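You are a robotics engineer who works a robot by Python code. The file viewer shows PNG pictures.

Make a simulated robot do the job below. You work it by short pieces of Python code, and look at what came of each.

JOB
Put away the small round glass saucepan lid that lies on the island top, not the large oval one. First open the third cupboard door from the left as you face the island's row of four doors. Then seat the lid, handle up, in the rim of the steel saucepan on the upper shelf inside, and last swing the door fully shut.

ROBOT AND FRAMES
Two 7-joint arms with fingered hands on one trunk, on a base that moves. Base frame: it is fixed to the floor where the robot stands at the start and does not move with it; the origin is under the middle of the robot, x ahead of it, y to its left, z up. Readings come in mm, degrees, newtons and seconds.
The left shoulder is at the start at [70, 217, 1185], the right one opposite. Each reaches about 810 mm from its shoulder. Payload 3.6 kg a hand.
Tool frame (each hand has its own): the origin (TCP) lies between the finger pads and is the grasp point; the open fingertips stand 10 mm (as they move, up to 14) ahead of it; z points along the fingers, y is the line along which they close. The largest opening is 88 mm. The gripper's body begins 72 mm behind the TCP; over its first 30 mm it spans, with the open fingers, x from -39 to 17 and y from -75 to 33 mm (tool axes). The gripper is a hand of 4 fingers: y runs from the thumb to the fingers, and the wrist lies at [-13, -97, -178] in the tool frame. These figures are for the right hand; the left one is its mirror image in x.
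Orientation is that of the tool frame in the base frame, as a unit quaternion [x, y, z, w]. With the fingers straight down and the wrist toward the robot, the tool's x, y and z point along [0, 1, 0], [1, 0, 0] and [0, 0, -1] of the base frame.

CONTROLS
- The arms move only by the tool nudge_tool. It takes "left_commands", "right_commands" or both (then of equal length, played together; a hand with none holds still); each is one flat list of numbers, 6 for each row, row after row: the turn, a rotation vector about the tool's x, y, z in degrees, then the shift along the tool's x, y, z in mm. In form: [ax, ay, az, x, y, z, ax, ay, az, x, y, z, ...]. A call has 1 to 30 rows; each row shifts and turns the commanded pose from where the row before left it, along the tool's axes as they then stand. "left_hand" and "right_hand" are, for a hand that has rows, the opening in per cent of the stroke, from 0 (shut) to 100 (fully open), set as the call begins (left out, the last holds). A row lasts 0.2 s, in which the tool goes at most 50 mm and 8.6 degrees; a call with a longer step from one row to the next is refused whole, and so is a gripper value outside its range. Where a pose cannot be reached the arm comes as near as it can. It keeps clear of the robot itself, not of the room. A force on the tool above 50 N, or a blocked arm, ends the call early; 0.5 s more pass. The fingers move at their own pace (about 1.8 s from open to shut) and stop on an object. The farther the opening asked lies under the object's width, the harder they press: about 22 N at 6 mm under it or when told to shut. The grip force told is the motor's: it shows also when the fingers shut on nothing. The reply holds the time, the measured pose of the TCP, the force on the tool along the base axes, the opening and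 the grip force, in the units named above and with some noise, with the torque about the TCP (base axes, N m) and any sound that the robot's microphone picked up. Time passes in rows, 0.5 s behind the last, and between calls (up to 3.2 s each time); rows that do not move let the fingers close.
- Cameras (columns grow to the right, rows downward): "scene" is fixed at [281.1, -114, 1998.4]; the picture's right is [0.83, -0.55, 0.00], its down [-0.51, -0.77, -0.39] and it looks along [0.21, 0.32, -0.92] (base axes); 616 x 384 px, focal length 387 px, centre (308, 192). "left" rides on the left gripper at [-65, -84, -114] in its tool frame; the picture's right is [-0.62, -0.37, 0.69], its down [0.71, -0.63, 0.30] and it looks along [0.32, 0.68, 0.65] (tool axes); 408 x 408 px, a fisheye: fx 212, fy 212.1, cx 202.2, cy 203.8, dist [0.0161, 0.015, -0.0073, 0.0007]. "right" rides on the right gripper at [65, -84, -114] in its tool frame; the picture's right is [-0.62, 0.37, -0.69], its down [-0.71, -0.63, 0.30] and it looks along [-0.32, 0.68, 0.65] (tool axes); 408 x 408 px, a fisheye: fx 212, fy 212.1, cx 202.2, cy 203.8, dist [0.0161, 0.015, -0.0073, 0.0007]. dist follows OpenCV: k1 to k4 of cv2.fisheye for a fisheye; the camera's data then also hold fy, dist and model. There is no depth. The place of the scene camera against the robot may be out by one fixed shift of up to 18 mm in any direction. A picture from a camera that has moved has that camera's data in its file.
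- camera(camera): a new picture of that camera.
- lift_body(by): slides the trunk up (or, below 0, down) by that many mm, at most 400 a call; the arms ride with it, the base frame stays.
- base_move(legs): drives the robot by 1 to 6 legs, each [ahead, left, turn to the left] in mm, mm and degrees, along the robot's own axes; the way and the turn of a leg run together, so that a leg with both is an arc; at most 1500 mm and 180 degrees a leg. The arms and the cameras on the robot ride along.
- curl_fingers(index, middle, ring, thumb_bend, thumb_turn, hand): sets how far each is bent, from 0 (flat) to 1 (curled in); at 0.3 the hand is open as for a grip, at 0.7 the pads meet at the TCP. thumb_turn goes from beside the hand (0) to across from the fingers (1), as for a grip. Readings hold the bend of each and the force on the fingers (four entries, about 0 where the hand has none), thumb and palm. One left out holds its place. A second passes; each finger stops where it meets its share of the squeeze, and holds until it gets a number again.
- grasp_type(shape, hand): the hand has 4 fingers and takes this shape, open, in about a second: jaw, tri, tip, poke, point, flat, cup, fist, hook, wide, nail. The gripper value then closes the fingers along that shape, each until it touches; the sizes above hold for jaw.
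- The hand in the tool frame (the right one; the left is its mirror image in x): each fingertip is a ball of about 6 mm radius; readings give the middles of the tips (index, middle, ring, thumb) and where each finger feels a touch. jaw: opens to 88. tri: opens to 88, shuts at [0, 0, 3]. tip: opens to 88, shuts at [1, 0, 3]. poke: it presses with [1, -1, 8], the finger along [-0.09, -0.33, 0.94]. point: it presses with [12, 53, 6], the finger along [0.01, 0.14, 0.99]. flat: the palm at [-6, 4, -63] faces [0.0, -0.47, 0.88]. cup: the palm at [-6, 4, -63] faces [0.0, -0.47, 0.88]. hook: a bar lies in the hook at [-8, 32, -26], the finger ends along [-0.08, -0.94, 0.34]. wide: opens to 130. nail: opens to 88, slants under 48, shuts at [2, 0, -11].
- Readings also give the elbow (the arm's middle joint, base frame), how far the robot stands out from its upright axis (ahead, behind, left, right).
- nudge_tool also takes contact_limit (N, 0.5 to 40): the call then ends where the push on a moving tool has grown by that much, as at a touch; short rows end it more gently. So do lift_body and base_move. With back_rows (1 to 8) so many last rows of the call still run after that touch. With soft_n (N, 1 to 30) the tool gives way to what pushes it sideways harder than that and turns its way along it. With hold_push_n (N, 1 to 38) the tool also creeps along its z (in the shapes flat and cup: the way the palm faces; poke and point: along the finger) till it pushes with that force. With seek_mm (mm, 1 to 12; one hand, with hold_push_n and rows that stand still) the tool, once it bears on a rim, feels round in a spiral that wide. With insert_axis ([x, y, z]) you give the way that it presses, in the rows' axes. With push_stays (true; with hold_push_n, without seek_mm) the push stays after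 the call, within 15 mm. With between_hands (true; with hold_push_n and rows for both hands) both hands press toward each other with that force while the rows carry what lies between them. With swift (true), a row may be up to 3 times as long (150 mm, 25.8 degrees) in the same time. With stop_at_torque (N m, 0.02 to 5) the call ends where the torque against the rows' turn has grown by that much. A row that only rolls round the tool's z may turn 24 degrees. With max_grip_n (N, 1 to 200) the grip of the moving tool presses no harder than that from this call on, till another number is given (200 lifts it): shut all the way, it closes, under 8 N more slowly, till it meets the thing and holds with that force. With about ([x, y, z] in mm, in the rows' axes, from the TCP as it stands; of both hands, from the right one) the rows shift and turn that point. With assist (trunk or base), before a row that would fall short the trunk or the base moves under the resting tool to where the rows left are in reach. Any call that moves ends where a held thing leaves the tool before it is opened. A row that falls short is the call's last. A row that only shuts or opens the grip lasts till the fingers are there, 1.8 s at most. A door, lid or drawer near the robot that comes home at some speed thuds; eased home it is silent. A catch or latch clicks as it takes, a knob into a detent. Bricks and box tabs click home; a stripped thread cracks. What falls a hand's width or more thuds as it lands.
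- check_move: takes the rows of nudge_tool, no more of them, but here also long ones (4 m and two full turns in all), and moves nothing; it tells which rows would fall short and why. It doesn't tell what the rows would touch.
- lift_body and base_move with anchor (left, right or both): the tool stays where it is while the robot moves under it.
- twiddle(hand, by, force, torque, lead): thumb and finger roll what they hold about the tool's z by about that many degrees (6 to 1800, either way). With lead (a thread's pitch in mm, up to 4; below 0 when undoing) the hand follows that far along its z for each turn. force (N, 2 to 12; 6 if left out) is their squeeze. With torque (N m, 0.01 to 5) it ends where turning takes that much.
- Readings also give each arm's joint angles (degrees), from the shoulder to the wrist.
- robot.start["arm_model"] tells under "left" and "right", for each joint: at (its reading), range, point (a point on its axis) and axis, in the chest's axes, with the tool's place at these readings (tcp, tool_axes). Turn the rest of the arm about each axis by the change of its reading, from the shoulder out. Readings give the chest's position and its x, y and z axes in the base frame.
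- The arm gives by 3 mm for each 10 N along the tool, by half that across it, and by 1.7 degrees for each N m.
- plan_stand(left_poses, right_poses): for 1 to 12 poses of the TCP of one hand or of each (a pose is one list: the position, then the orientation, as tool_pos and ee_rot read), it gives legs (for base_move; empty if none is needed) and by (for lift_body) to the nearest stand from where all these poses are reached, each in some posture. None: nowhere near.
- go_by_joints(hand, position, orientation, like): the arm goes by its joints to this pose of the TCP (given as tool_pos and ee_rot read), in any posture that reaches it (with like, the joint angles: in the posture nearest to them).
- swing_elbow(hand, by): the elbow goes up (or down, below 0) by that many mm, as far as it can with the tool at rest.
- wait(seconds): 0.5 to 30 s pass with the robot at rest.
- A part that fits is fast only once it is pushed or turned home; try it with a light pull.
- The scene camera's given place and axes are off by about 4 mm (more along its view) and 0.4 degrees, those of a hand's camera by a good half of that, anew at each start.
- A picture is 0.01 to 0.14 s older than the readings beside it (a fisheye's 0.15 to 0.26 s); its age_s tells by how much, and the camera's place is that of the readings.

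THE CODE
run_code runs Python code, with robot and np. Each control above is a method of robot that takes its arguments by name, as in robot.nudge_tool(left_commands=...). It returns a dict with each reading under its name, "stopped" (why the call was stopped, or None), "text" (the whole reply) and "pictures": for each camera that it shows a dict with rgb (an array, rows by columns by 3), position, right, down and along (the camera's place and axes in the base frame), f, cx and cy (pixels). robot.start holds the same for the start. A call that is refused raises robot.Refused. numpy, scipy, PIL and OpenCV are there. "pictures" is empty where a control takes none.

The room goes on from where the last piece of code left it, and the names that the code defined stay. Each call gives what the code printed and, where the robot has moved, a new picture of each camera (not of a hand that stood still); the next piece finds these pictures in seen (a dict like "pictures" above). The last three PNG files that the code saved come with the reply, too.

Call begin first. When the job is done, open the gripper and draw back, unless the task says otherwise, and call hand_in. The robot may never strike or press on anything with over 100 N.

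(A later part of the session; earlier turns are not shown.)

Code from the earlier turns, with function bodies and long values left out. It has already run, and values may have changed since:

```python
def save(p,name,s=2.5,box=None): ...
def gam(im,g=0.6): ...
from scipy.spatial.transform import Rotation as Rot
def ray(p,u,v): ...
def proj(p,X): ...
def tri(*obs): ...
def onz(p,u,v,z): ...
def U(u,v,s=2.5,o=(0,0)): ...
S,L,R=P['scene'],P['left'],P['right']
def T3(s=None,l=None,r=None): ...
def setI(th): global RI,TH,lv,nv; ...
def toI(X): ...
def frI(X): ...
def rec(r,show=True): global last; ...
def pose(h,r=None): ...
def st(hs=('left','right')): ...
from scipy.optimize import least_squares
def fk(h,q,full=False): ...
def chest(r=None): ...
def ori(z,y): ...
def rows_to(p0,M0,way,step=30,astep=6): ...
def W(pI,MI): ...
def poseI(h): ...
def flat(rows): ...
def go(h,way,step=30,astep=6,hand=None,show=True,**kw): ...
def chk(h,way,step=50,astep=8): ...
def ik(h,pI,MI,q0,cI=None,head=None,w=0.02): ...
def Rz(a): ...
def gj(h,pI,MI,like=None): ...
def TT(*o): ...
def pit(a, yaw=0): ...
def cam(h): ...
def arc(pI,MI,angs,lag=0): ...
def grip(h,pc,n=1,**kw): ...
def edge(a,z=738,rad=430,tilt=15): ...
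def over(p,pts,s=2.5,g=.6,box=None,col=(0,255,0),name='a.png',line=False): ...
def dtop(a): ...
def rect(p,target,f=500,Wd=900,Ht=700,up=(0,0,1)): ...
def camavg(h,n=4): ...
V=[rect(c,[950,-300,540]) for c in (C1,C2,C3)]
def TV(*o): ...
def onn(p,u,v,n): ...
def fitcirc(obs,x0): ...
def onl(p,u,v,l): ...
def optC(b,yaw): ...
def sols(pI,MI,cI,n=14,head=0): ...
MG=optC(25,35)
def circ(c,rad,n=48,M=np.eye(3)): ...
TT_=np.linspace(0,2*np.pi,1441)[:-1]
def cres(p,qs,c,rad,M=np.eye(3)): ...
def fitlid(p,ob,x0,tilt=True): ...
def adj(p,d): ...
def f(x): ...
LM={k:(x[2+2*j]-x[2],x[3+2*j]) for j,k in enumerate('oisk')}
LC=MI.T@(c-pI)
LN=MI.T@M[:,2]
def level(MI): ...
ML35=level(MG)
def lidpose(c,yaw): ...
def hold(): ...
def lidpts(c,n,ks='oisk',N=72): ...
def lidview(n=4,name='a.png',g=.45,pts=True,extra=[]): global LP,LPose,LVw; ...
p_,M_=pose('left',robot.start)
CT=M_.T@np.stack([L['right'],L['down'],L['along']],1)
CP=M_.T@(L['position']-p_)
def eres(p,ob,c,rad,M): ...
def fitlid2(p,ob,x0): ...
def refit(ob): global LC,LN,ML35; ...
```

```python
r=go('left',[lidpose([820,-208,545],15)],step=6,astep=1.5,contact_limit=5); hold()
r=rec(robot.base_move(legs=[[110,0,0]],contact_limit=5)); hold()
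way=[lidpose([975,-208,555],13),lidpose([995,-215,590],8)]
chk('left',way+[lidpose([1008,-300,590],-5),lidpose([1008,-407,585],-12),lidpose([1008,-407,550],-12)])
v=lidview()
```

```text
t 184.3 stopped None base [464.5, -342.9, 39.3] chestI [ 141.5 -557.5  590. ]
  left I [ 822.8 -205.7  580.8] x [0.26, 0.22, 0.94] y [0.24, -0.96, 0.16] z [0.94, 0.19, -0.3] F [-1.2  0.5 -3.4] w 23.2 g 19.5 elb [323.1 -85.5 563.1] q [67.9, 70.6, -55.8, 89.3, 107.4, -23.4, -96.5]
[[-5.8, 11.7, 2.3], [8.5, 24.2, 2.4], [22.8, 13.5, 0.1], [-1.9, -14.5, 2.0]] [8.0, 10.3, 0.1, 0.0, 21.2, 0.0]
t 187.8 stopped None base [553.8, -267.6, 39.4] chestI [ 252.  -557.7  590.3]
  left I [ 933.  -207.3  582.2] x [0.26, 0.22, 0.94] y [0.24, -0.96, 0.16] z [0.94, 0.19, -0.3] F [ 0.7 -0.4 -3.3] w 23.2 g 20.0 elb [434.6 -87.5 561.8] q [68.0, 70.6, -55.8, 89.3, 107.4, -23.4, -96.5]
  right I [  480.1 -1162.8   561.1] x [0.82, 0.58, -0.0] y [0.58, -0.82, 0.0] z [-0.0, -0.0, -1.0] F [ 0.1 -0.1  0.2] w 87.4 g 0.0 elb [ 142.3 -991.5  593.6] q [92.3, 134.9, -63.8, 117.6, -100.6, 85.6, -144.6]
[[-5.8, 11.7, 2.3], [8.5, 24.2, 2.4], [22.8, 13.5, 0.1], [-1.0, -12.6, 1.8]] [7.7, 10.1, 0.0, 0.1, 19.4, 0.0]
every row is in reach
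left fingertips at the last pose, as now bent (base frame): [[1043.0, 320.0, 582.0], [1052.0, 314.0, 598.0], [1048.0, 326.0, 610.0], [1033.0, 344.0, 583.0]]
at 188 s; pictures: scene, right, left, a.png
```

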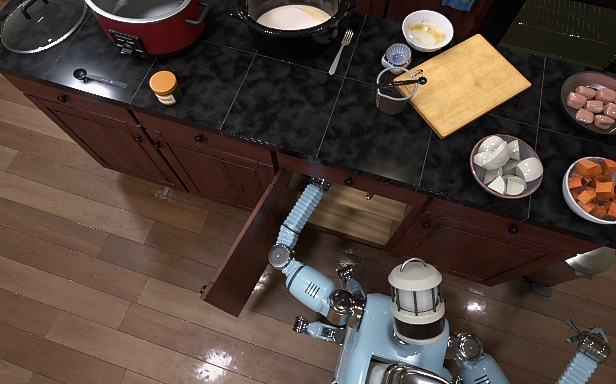

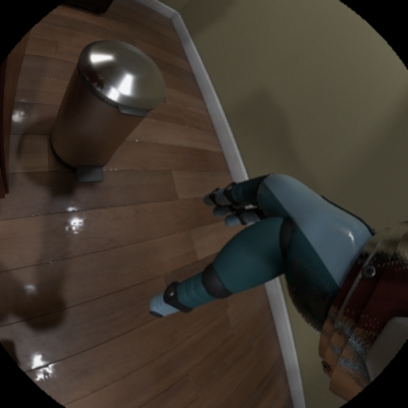

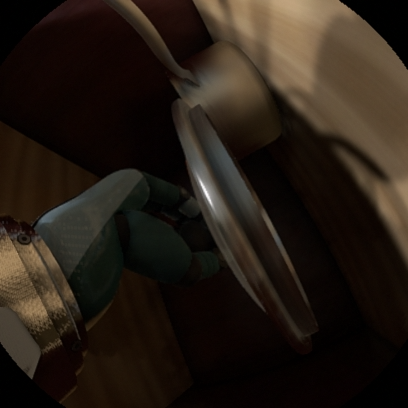

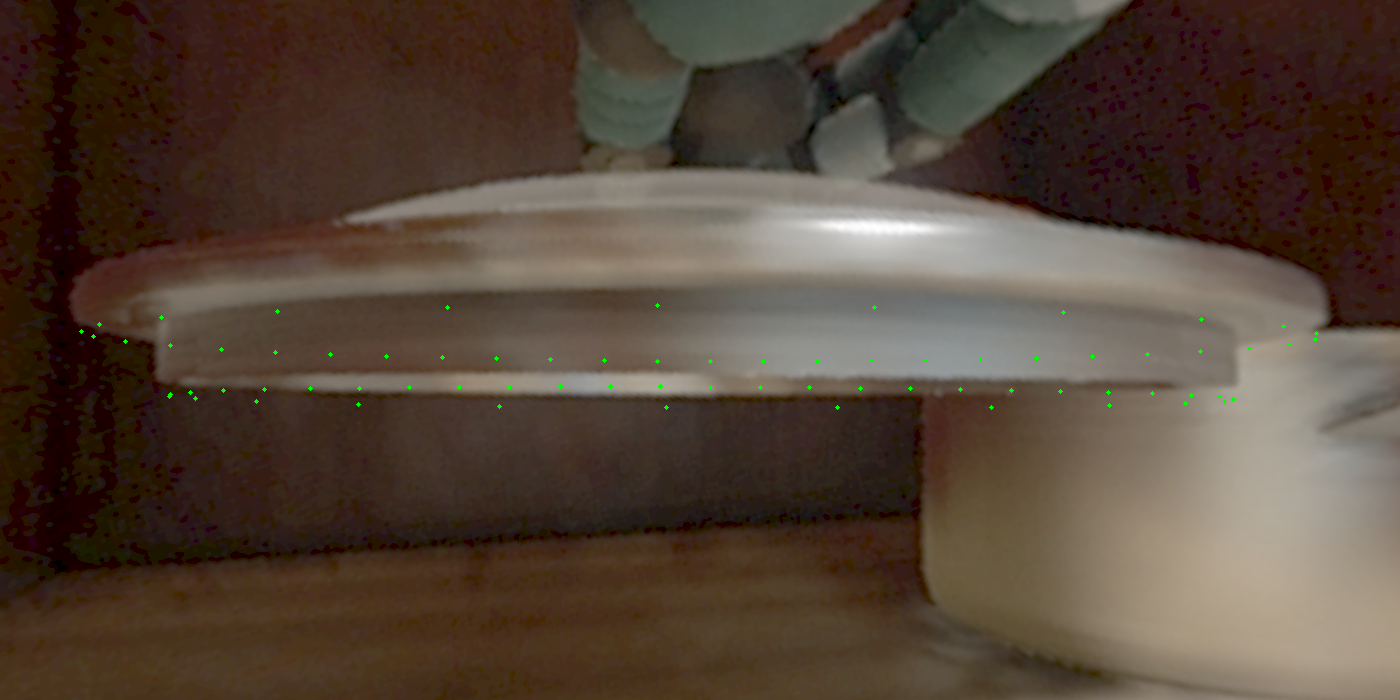

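```python
refit({'o':{'L':(72,312),'R':(1329,320)},'t':{'near':[(400,297),(700,286),(1000,297)]},'s':{'L':(158,379),'R':(1238,386),'near':[(500,373),(700,373),(900,377)],'far':[(500,393),(700,395)]}})
r=go('left',[lidpose([965,-208,560],13),lidpose([990,-215,600],5),lidpose([1005,-270,605],-5)],step=6,astep=1.5,contact_limit=4); hold()
v=lidview(6,name='b.png')
G1=LP; g1=rect(G1,[1008,-407,540],f=800,Wd=1400,Ht=800); over(g1,circ([1008,-407,553],90.5),s=1,g=.45,name='c.png')
```

```text
lid [ 928.6 -207.1  544.9] tilt [ 1.7 -0.9] [ 0.2  0.3 -0.8  0.1 -2.  -0.5 -1.1  0.2  0.6  0.5  0.4  1.1  1.2  0.6 -0.  -0.1]
[-35.5  -6.4   7.6] [0.945, 0.18, -0.273]
tcp [ 2.5  0.2 36.8] wrist [-163.4  109.1   80.1] cam [-122.7   79.    -9.5]
t 194.5 stopped None base [553.9, -267.5, 39.4] chestI [ 252.3 -557.6  590.3]
  left I [1007.2 -270.6  639.5] x [0.29, 0.14, 0.95] y [-0.1, -0.98, 0.18] z [0.95, -0.15, -0.27] F [ 0.8  0.1 -3.6] w 22.6 g 19.7 elb [ 548.2 -182.6  572.7] q [80.6, 39.7, -44.3, 48.1, 119.3, -54.3, -128.1]
[[-4.4, 10.5, 1.3], [8.1, 23.3, 1.5], [22.8, 13.5, 0.1], [-0.2, -13.0, 1.0]] [7.1, 10.7, 0.1, 0.0, 15.6, 0.0]
at 195 s; pictures: scene, left, a.png, b.png, c.png
```

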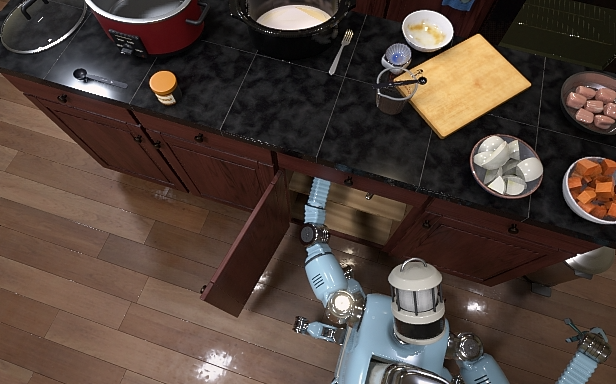

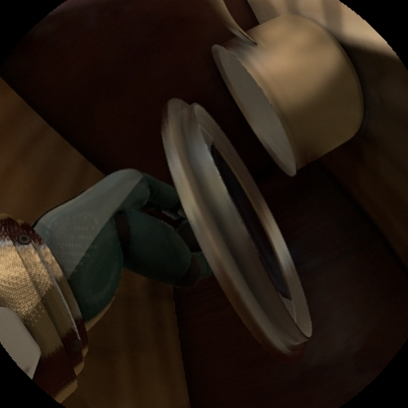

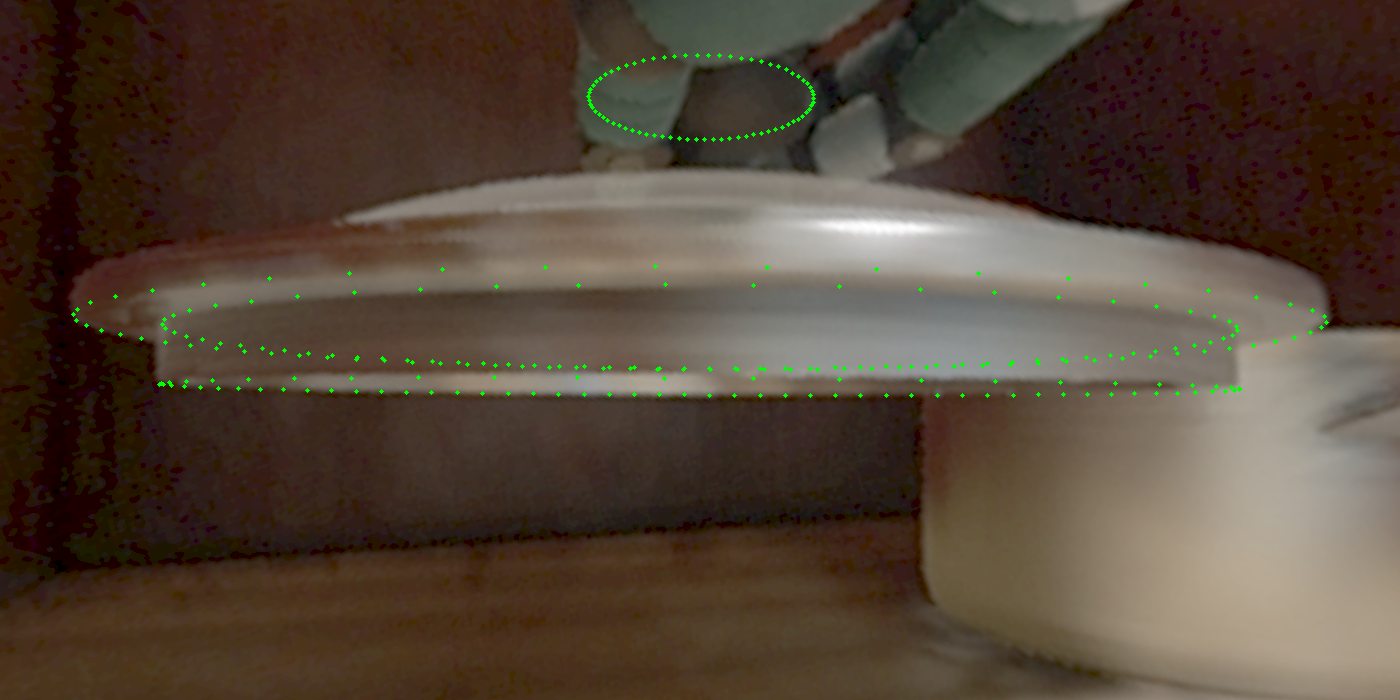

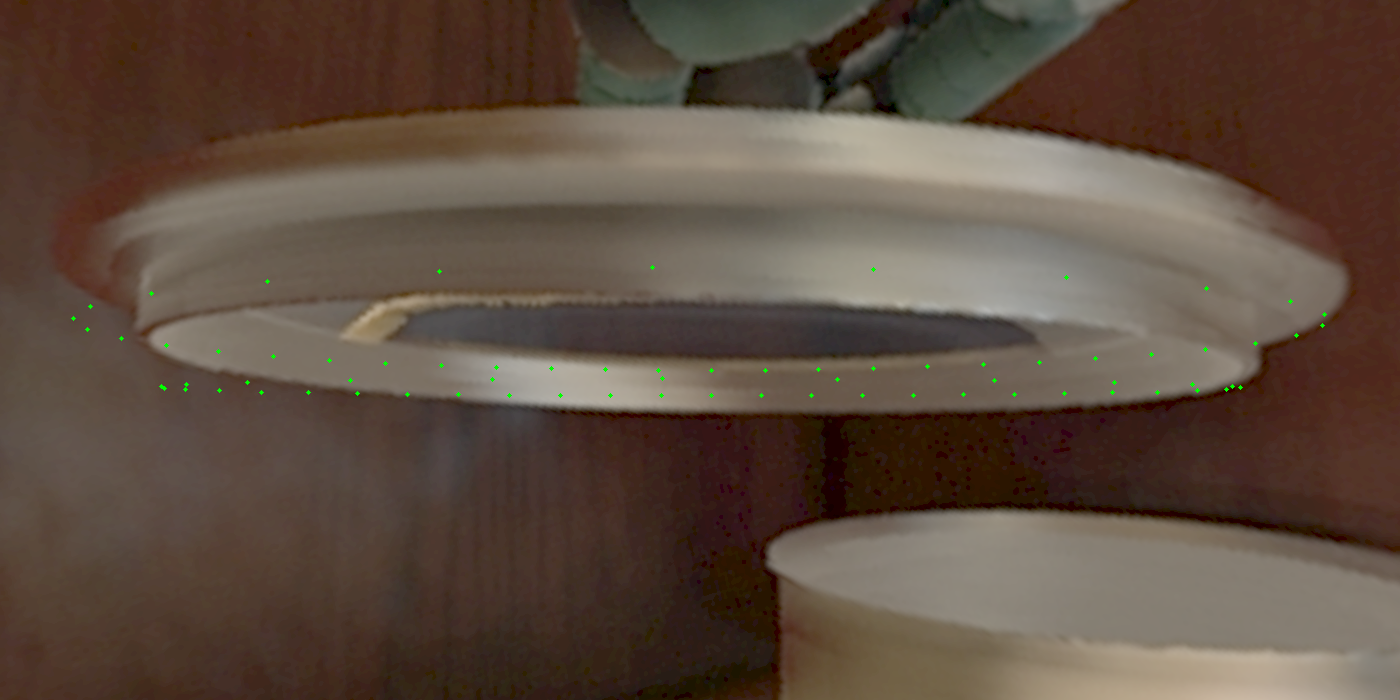

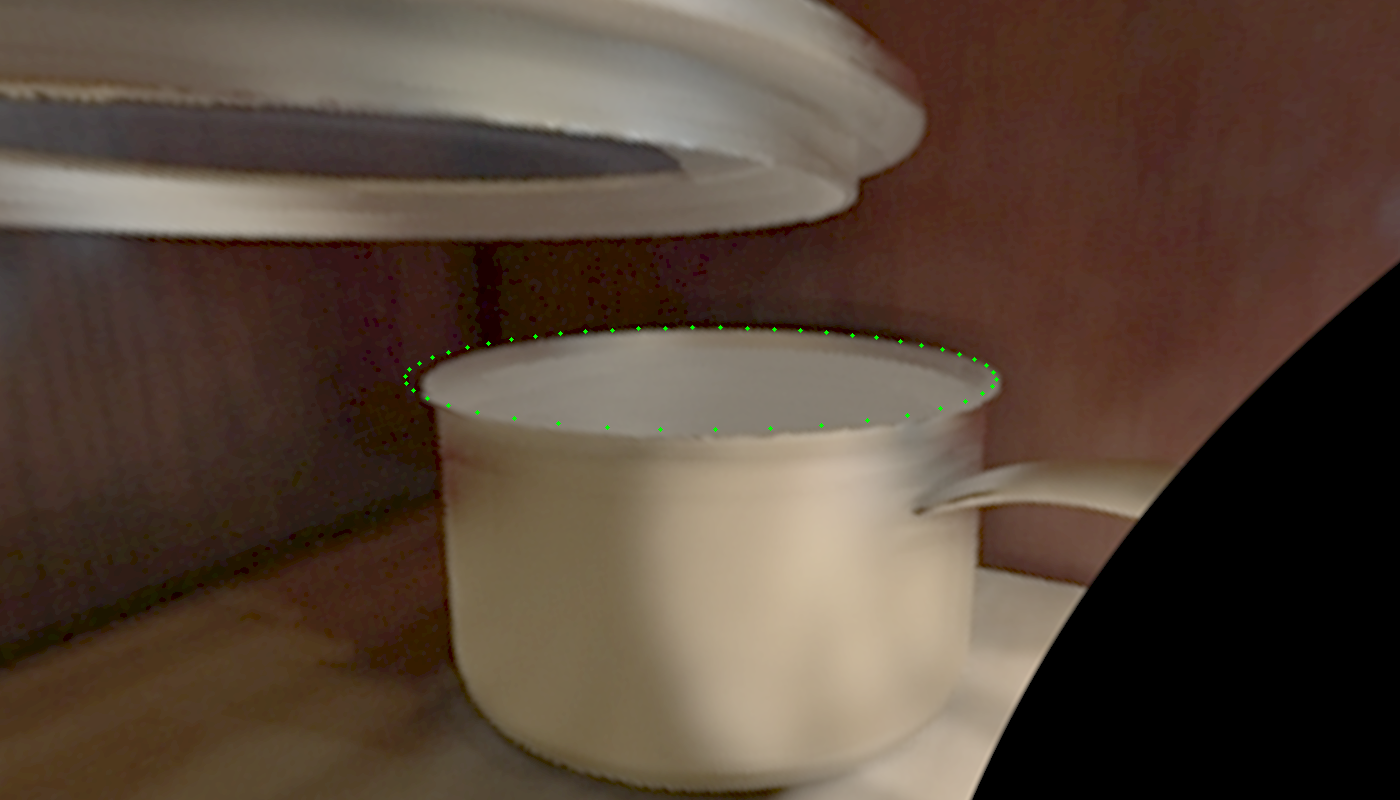

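```python
refit({'o':{'L':(52,245),'R':(1349,287)},'t':{'near':[(400,213),(700,204),(1000,222)]},'s':{'L':(136,332),'R':(1261,366),'near':[(400,292),(700,296),(1000,314)],'far':[(400,392),(700,411),(1000,409)]}})
print('knob in tool',LC+46*LN)
PO=[(g1,{'L':(421,384),'R':(1001,381),'near':[(550,426),(700,437),(850,429)],'far':[(550,339),(700,328),(850,336)]}),
    (V[0],{'L':(463,),'R':(613,),'near':[(538,347)],'far':[(538,310)]}),(V[1],{'L':(448,),'R':(593,),'near':[(520,340)],'far':[(520,307)]}),(V[2],{'L':(473,),'R':(628,),'near':[(550,354)],'far':[(550,314)]})]
def fitpan(PO,x0=(1008,-407,553,89),rad=None):
    def f(d):
        x=np.array(x0)+d-100; return sum([eres(p,o,x[:3],rad or x[3],np.eye(3)) for p,o in PO],[])
    s=least_squares(f,np.zeros(4)+100,diff_step=2e-3); return np.array(x0)+s.x-100,np.round(s.fun,1)
print(fitpan(PO)); print(fitpan(PO[:1],rad=89))
```

```text
lid [1000.  -266.9  605.8] tilt [ 1.7 -3.4] [-0.   1.2  0.2  0.5 -1.8 -1.   0.3  0.5  0.7 -0.4  0.4  1.3  0.2  0.1  0.  -0.5  0. ]
[-35.   -8.1   4.4] [0.943, 0.235, -0.234]
tcp [ 4.1  0.2 35.9] wrist [-163.   111.4   67. ] cam [-119.2   76.3  -19.2]
knob in tool [ 8.4  2.7 -6.3]
(array([1004.4, -406.4,  552.2,   88.9]), array([-0.8, -0.3,  0.4,  0.2, -0.3, -0.9, -0.4, -0.2,  0.6,  0.2, -0. , -0.5, -0.2,  1.6,  1. ,  0.4,  0.6,  1.5, -0. ,  0. , -0. ,  1.8]))
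(array([1004.8, -407.8,  551.6,   89. ]), array([-0.2, -0.2,  0.2,  0.3, -0.1, -0.6, -0.1,  0.1,  0.9,  0.5]))
at 195 s; pictures: a.png
```

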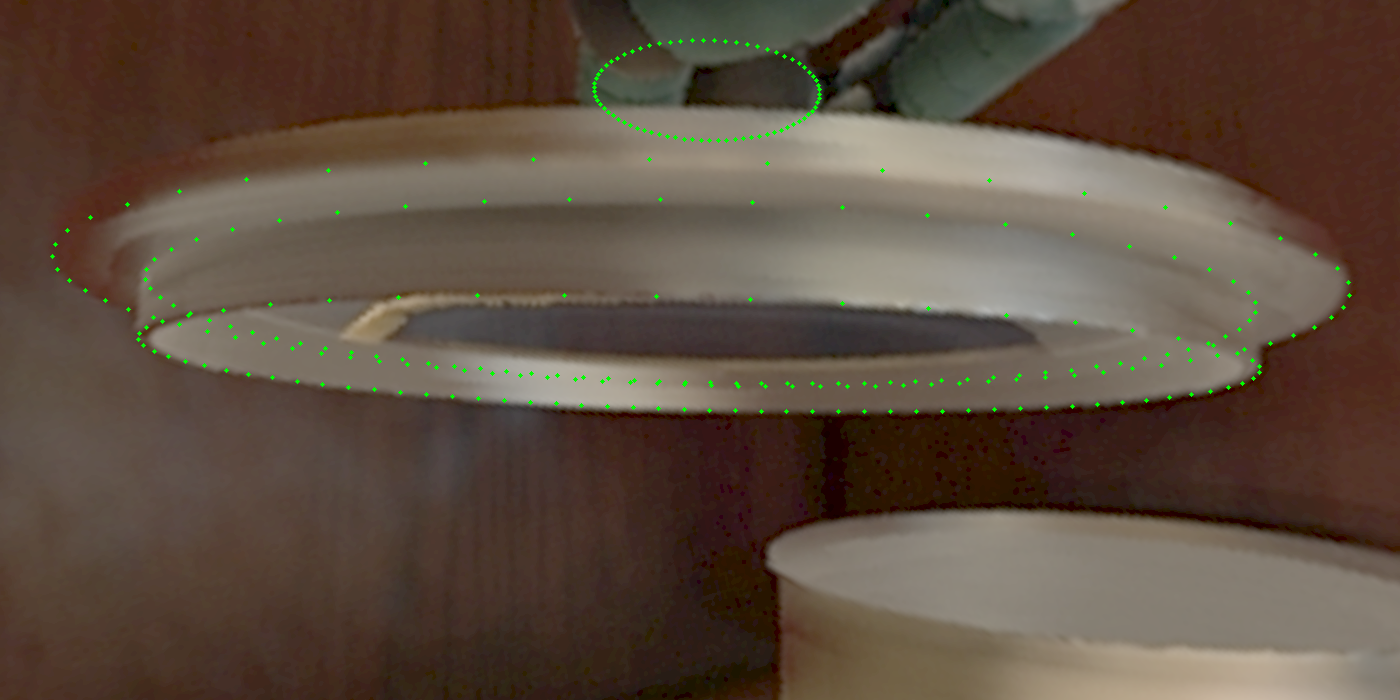

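```python
r=go('left',[lidpose([1005,-350,595],-8),lidpose([1005,-405,583],-10)],step=6,astep=1.5,contact_limit=3); hold()
v=lidview(6,extra=circ([1005,-407,552],89,48))
```

```text
t 201.1 stopped None base [553.9, -267.5, 39.4] chestI [ 251.4 -557.9  594.2]
  left I [1009.4 -404.7  619.5] x [0.28, 0.18, 0.94] y [-0.19, -0.95, 0.24] z [0.94, -0.25, -0.23] F [-1.2 -0.5 -2.4] w 21.2 g 20.5 elb [ 562.8 -208.5  548.7] q [74.5, 33.1, -46.8, 59.7, 118.8, -41.5, -124.1]
[[-4.1, 10.4, 1.8], [10.3, 22.2, 1.8], [22.9, 13.1, 0.1], [-0.9, -12.0, 0.2]] [5.0, 9.0, 0.0, 0.1, 16.0, 0.0]
at 202 s; pictures: scene, left, a.png
```

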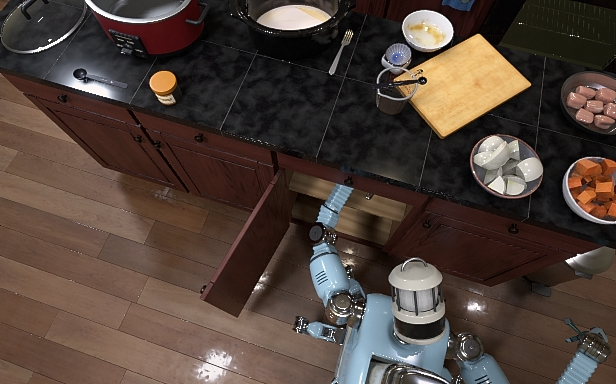

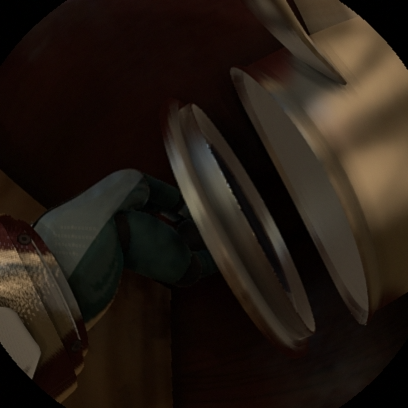

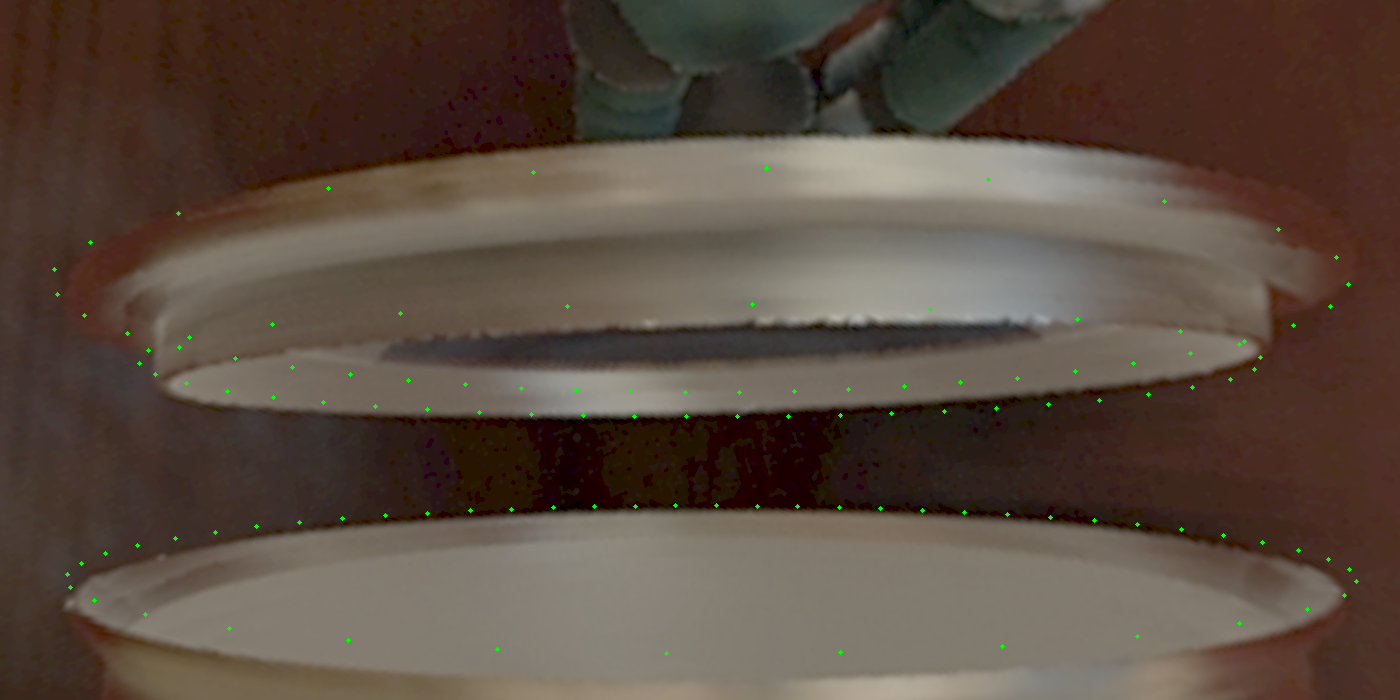

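```python
refit({'o':{'L':(66,),'R':(1347,)},'t':{'near':[(400,258),(700,230),(1000,230)]},'s':{'L':(155,381),'R':(1270,342),'near':[(400,340),(700,323),(1000,319)],'far':[(400,415),(700,414),(1000,394)]}})
po=(LVw,{'L':(66,603),'R':(1346,597),'near':[(400,672),(700,680),(1000,670)],'far':[(400,523),(700,510),(1000,517)]})
print(fitpan([po],rad=89)); print(fitpan([po,PO[0]])); print(fitpan([po]+PO))
```

```text
lid [1003.5 -405.7  584.3] tilt [0.7 2.3] [ 0.2  0.9 -1.2 -0.4 -0.2  0.2  1.  -1.2  0.6  0.8  0.3  0.1  0.2 -0.5  0.1]
[-35.2  -6.7   4.7] [0.953, 0.196, -0.231]
tcp [ 3.7  0.3 36. ] wrist [-164.1  109.5   70.4] cam [-119.6   78.   -16.9]
(array([1006. , -407.2,  550.1,   89. ]), array([-0.2, -1. ,  0. , -0. , -0.5,  0.1,  0.3, -0.3,  0.5,  1.2]))
(array([1004.8, -406.3,  550.4,   88.2]), array([-0.1, -1.2,  0.6, -0.2, -1.1, -0.5, -0.2, -0.4,  0.4,  1. , -0.3,  0.4, -0.9,  0.9,  1.5,  1. ,  1.4,  1.1,  1.8,  1.5]))
(array([1005.6, -407. ,  550.3,   88.9]), array([-0.2, -1.2,  0.7, -0.3, -1.3, -0.7, -0.4, -0.5,  0.3,  1. , -1.1,  0.4, -0.9,  0.9,  1.5,  0.9,  1.3,  0.9,  1.6,  1.4,  0.1, -0.5,  0.4,  2. ,  1.1,
        0.3,  1.1,  2. ,  0.3,  0.1,  0.6,  2.3]))
at 202 s; pictures: a.png
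```

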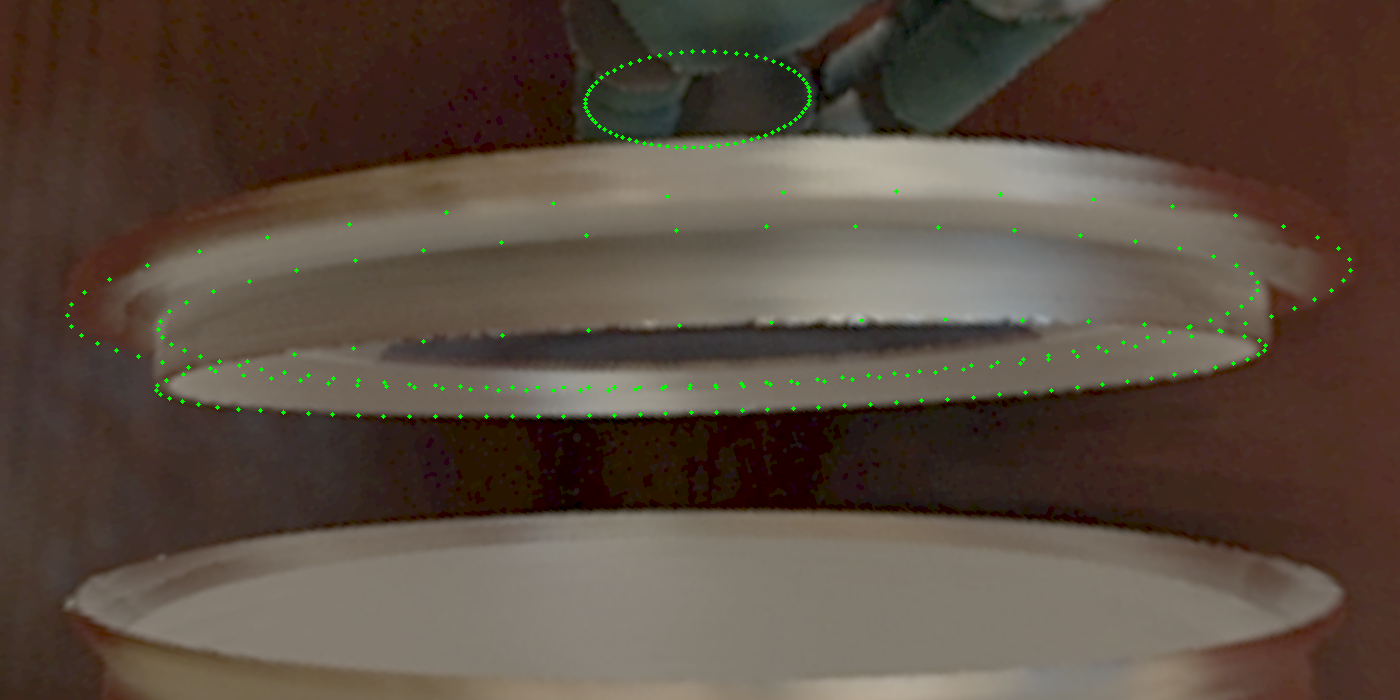

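```python
PAN=np.array([1005.6,-407,550.3])
r=go('left',[lidpose([1005.6,-407,575],-10),lidpose([1005.6,-407,562],-10)],step=3,astep=1,contact_limit=2); hold()
v=lidview(6,extra=circ(PAN,89,48))
```

```text
t 203.7 stopped None base [553.9, -267.5, 39.4] chestI [ 252.2 -556.5  591.3]
  left I [1009.3 -407.1  599.3] x [0.27, 0.14, 0.95] y [-0.18, -0.96, 0.2] z [0.95, -0.23, -0.23] F [-0.2 -0.2 -2.7] w 21.3 g 20.6 elb [ 559.8 -202.3  539. ] q [73.5, 34.3, -49.3, 61.4, 119.4, -39.4, -125.8]
[[-5.0, 9.9, 1.0], [8.3, 22.6, 1.3], [22.9, 13.1, 0.1], [0.4, -12.2, 0.7]] [5.4, 10.7, 0.1, 0.0, 17.3, 0.0]
at 204 s; pictures: scene, left, a.png
```

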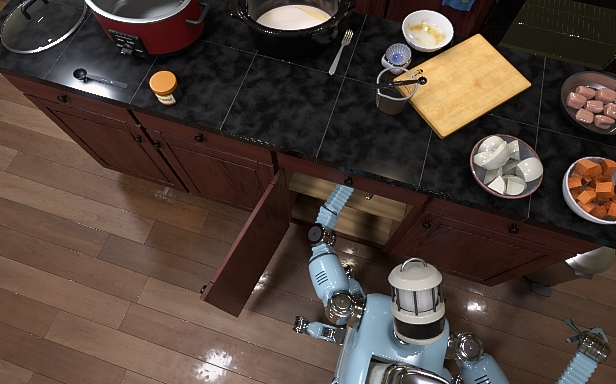

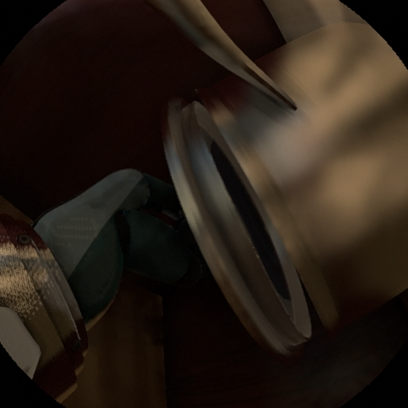

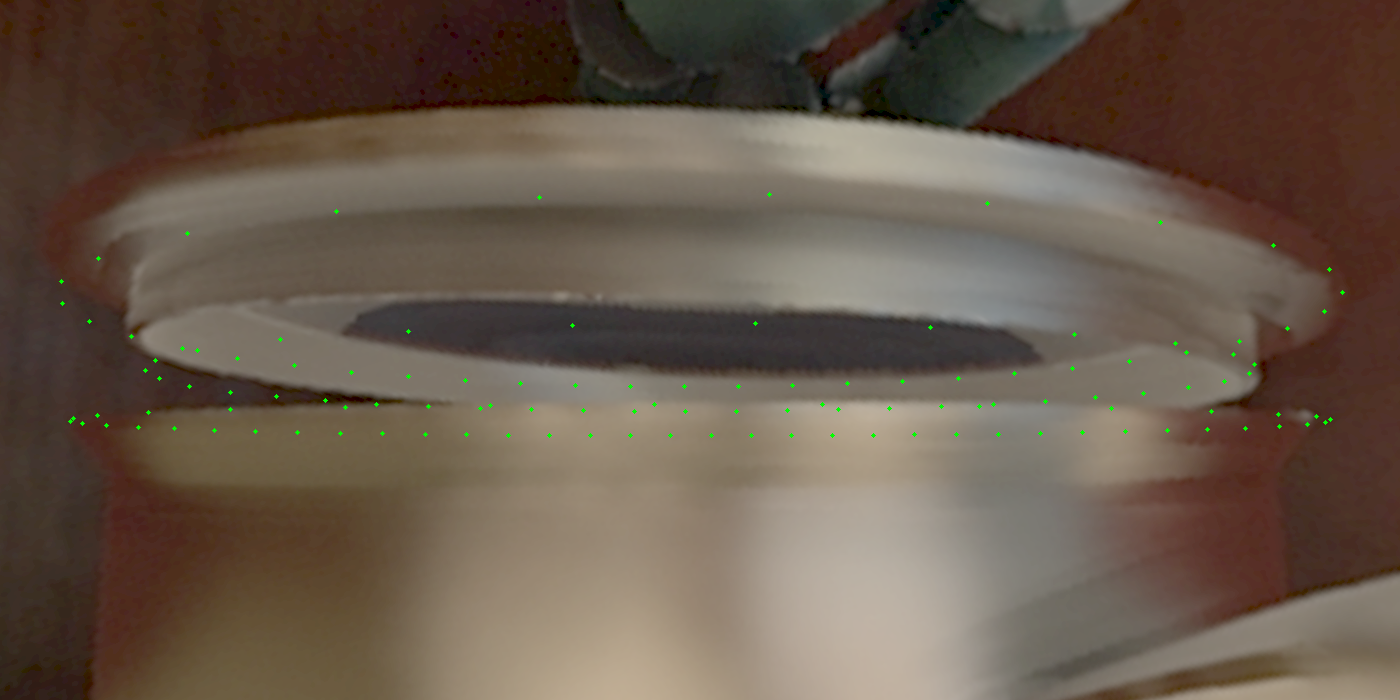

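```python
r=go('left',[lidpose([1006.5,-408,558],-10),lidpose([1006.5,-408,549],-10)],step=1.5,astep=1,contact_limit=4); hold()
r=rec(robot.wait(seconds=1),False); print(toI(r['left_mean force']),r['left_moment'])
v=lidview(6,pts=False)
```

```text
t 206.9 stopped stopped in row 10 (left hand): the force on the tool changed by as much as was asked; the commanded pose now lies on the row's line, as far along as the tool got base [553.9, -267.5, 39.4] chestI [ 252.  -556.5  591.3]
  left I [1010.8 -408.7  588.9] x [0.27, 0.14, 0.95] y [-0.19, -0.96, 0.2] z [0.94, -0.23, -0.23] F [ 1.6 -0.1 -0.7] w 21.6 g 20.3 elb [ 559.  -204.3  534.1] q [72.1, 33.5, -48.5, 60.8, 119.4, -39.3, -127.3]
[[-5.0, 9.9, 1.0], [8.3, 22.6, 1.3], [22.9, 13.1, 0.1], [-0.6, -11.6, 0.7]] [4.1, 10.8, 0.1, 0.0, 16.0, 0.0]
[ 2.1 -0.7 -0.3] [-0.04, -0.03, -0.02]
at 208 s; pictures: scene, left, a.png
```

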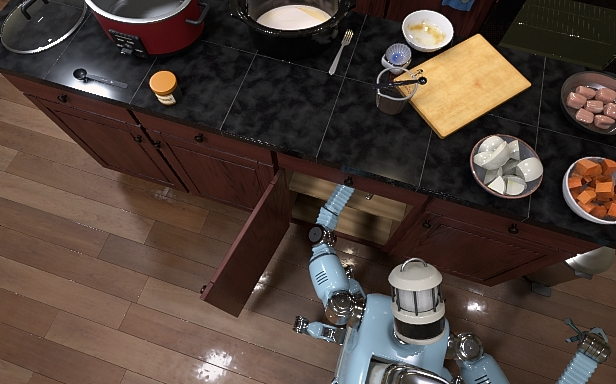

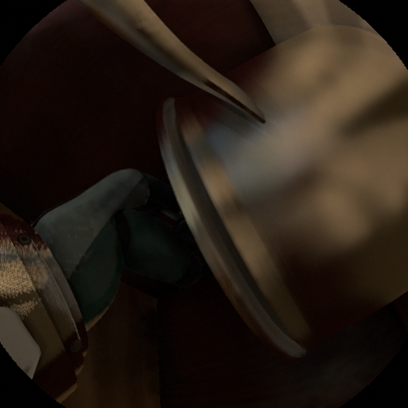

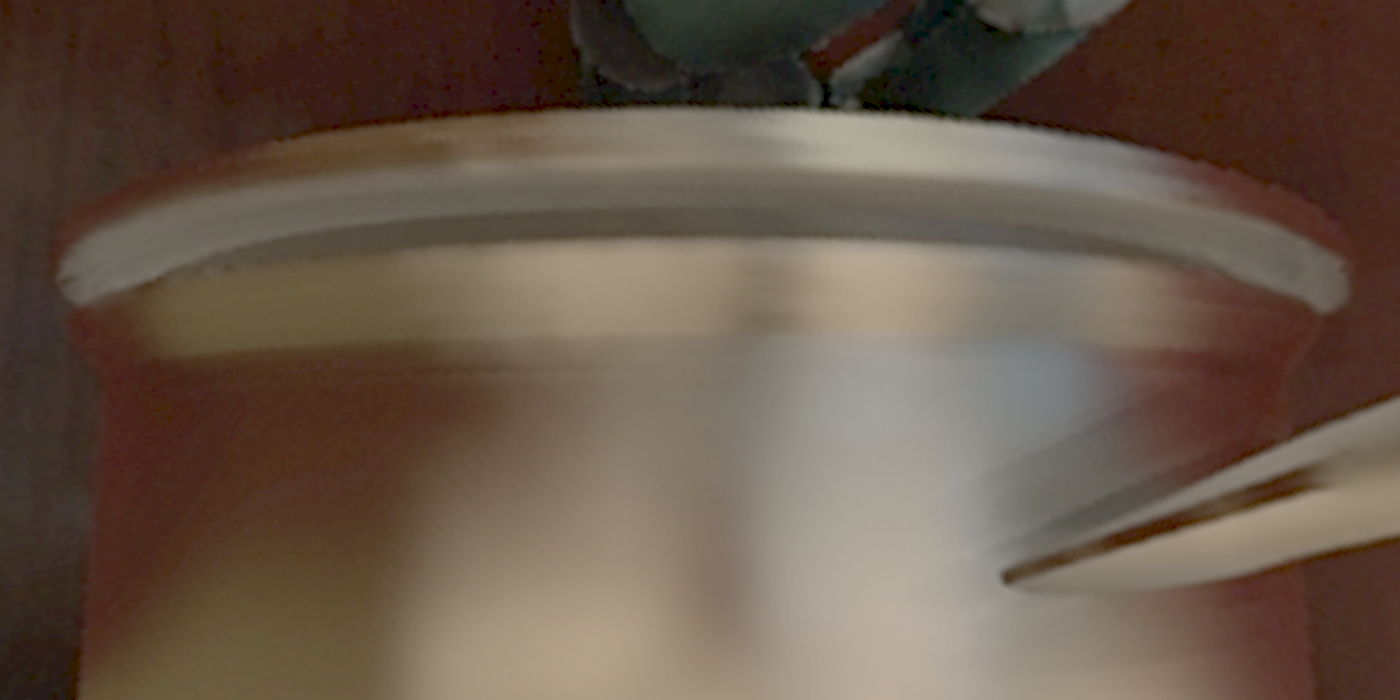

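```python
pI,MI=poseI('left')
r=go('left',[(pI+np.array([1.2,-0.8,-1]),MI),(pI+np.array([1.8,-1.2,-4]),MI)],step=1,astep=1,contact_limit=5); hold()
r=rec(robot.wait(seconds=1),False); print(toI(r['left_mean force']),r['left_moment'])
v=lidview(6,pts=False)
```

```text
t 210.3 stopped stopped in row 6 (left hand): the force on the tool changed by as much as was asked; the commanded pose now lies on the row's line, as far along as the tool got base [553.9, -267.5, 39.4] chestI [ 251.9 -556.5  591.3]
  left I [1011.3 -409.4  586.1] x [0.26, 0.15, 0.95] y [-0.19, -0.96, 0.2] z [0.95, -0.23, -0.23] F [0.5 1.  0.7] w 20.6 g 20.1 elb [ 557.2 -208.2  533.2] q [71.6, 33.2, -47.9, 60.6, 119.5, -39.3, -128.0]
[[-4.5, 9.5, 2.5], [8.9, 23.2, 2.4], [22.9, 13.1, 0.1], [-1.0, -11.7, 1.2]] [2.9, 10.9, 0.0, 0.0, 17.0, 0.1]
[0.5 0.7 0.9] [-0.05, -0.05, -0.02]
at 212 s; pictures: scene, a.png
```

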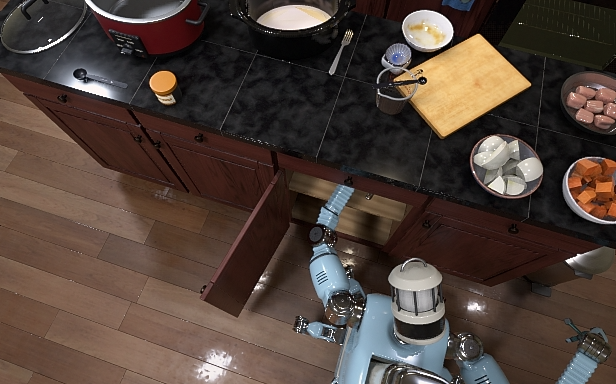

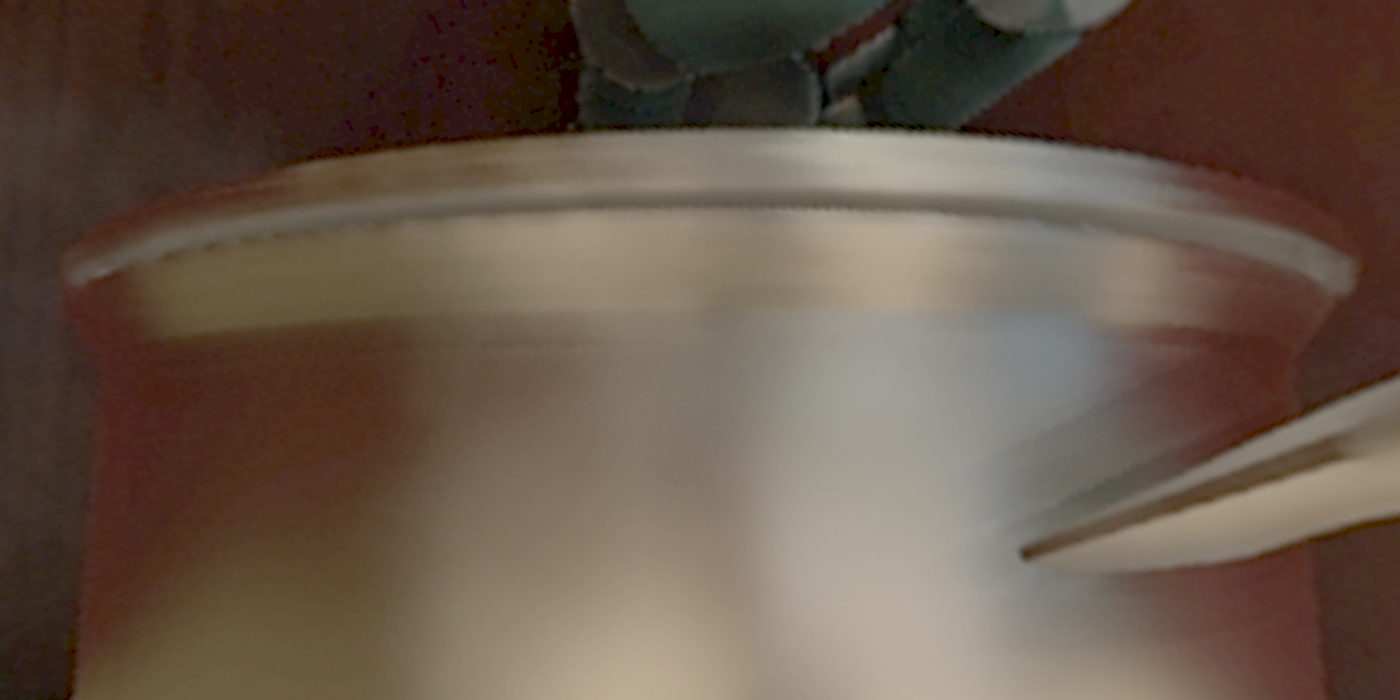

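```python
r=grip('left',40,3)
pI,MI=poseI('left')
r=go('left',[(pI+np.array([0,0,2]),MI)],step=1)
r=grip('left',72,3)
v=lidview(6,pts=False)
```

```text
t 213.9 stopped None base [553.9, -267.5, 39.4] chestI [ 251.8 -556.5  591.3]
  left I [1011.2 -409.4  586.3] x [0.27, 0.14, 0.95] y [-0.19, -0.96, 0.19] z [0.94, -0.24, -0.23] F [0.  1.1 0.7] w 37.1 g 8.1 elb [ 560.6 -208.8  534.7] q [72.0, 33.1, -48.0, 60.0, 119.5, -40.2, -128.3]
[[-4.6, 22.4, 2.3], [10.2, 25.0, 3.4], [22.6, 24.3, -0.5], [-0.4, -28.6, 3.3]] [0.1, 0.6, 0.0, 0.0, 1.3, 0.0] [0.04, 0.01, -0.01]
t 214.5 stopped None base [553.9, -267.5, 39.4] chestI [ 252.  -556.6  591.3]
  left I [1012.  -410.6  587.2] x [0.27, 0.14, 0.95] y [-0.2, -0.96, 0.19] z [0.94, -0.24, -0.23] F [-0.4 -0.3  0.4] w 31.3 g 2.9 elb [ 560.4 -209.3  536.1] q [72.2, 33.0, -48.1, 60.0, 119.3, -40.3, -128.1]
t 215.9 stopped None base [553.9, -267.5, 39.4] chestI [ 251.9 -556.5  591.3]
  left I [1012.  -410.   587.6] x [0.27, 0.14, 0.95] y [-0.2, -0.96, 0.19] z [0.94, -0.24, -0.23] F [-0.3  0.1 -0.4] w 64.5 g 0.1 elb [ 560.4 -209.3  536.1] q [72.1, 33.0, -48.0, 60.0, 119.4, -40.2, -128.1]
[[-5.2, 36.2, 3.9], [9.3, 36.9, 3.2], [23.1, 37.9, 0.1], [-1.2, -38.0, 3.0]] [0.0, 0.0, 0.0, 0.0, 0.0, 0.0] [0.0, -0.03, 0.05]
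at 216 s; pictures: scene, left, a.png
```

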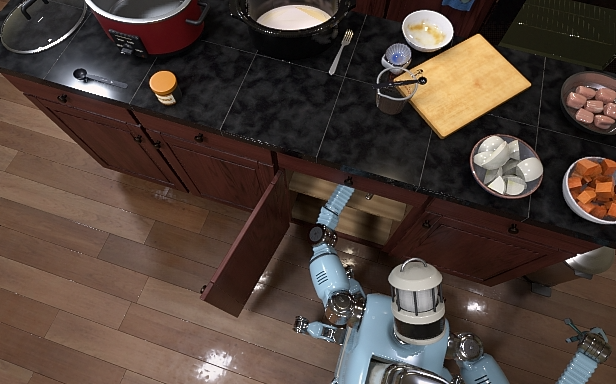

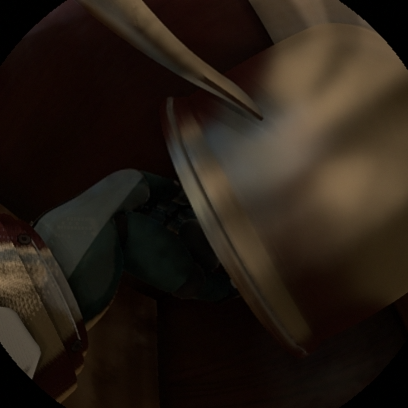

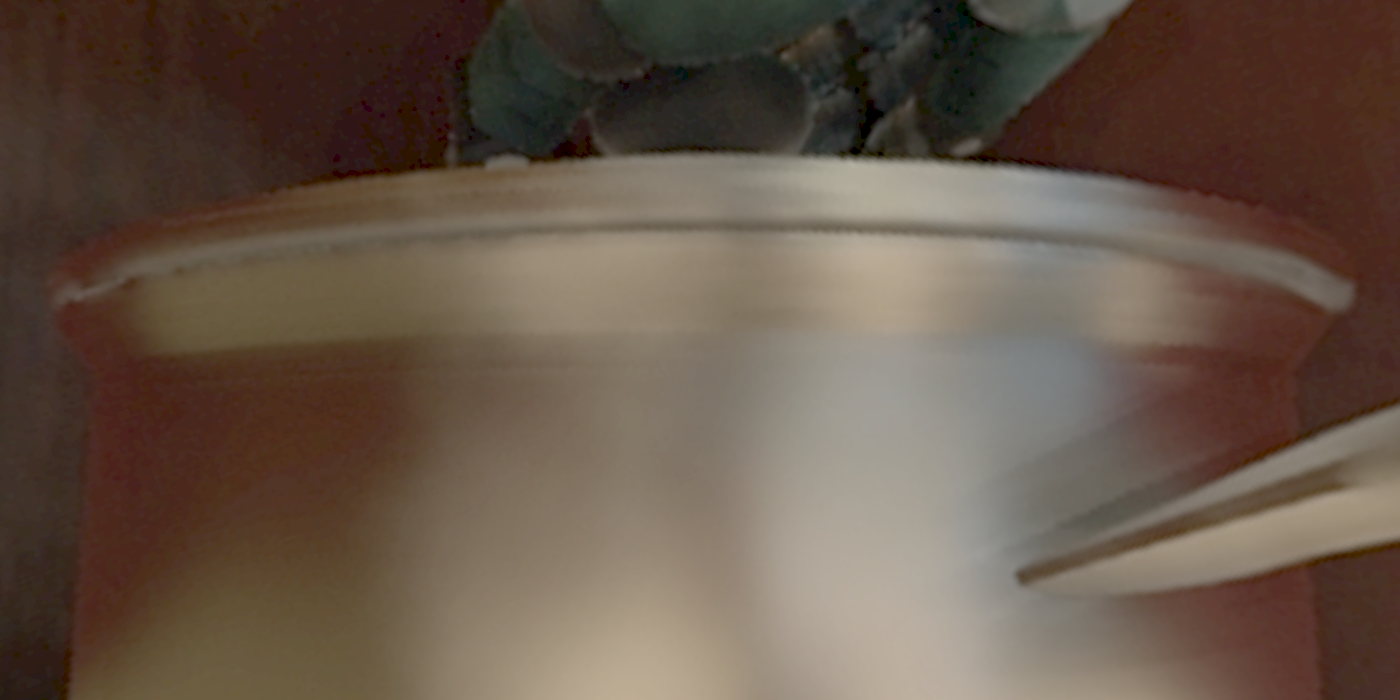

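```python
pI,MI=poseI('left')
r=go('left',[(pI+np.array([-4,2,15]),MI),(pI+np.array([-8,4,45]),MI)],step=4,contact_limit=3)
r=go('left',[(pI+np.array([-35,70,50]),MI)],step=10,contact_limit=3)
H1=camavg('left',6); h1=rect(H1,PAN,f=900,Wd=1300,Ht=800); over(h1,circ(PAN,89,24),s=1,g=.45)
r=go('left',[(np.array([1000,-230,615.]),Rz(5)@MI)],step=10,astep=2,contact_limit=3)
r=go('left',[(np.array([1000,-220,601.]),Rz(5)@MI)],step=10,astep=2,contact_limit=3)
H2=camavg('left',6); h2=rect(H2,PAN,f=1400,Wd=1300,Ht=800); over(h2,circ(PAN,89,24),s=1,g=.45,name='b.png')
```

```text
t 219.2 stopped None base [553.9, -267.5, 39.4] chestI [ 251.9 -556.5  591.3]
  left I [1002.5 -405.4  634.9] x [0.27, 0.14, 0.95] y [-0.2, -0.96, 0.19] z [0.94, -0.24, -0.23] F [-0.6 -0.1  0.6] w 64.6 g 0.0 elb [ 561.3 -200.5  553.1] q [76.8, 34.3, -48.4, 61.4, 116.6, -42.1, -121.4]
t 222.5 stopped None base [553.9, -267.5, 39.4] chestI [ 251.4 -558.1  588.9]
  left I [ 977.4 -339.8  637.2] x [0.27, 0.14, 0.95] y [-0.2, -0.96, 0.19] z [0.94, -0.24, -0.23] F [-0.8  0.4 -0.8] w 64.6 g 0.0 elb [ 533.7 -166.7  548.9] q [73.7, 43.4, -44.9, 66.0, 121.4, -46.9, -123.5]
t 228.0 stopped None base [553.9, -267.5, 39.4] chestI [ 252.3 -556.7  590.9]
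  left I [ 999.  -230.7  615. ] x [0.26, 0.16, 0.95] y [-0.11, -0.97, 0.2] z [0.96, -0.16, -0.23] F [-0.1 -0.1  0.4] w 64.6 g 0.1 elb [ 540.2 -164.4  562.3] q [76.0, 43.0, -41.7, 46.7, 126.0, -56.4, -136.9]
t 229.2 stopped None base [553.9, -267.5, 39.4] chestI [ 252.3 -556.8  590.9]
  left I [1002.  -219.9  600.4] x [0.26, 0.16, 0.95] y [-0.11, -0.97, 0.19] z [0.96, -0.16, -0.23] F [-0.8  0.1  0.8] w 64.6 g 0.0 elb [ 538.  -170.5  556.5] q [75.3, 42.3, -40.6, 43.6, 126.5, -58.0, -139.8]
at 230 s; pictures: scene, left, a.png, b.png
```

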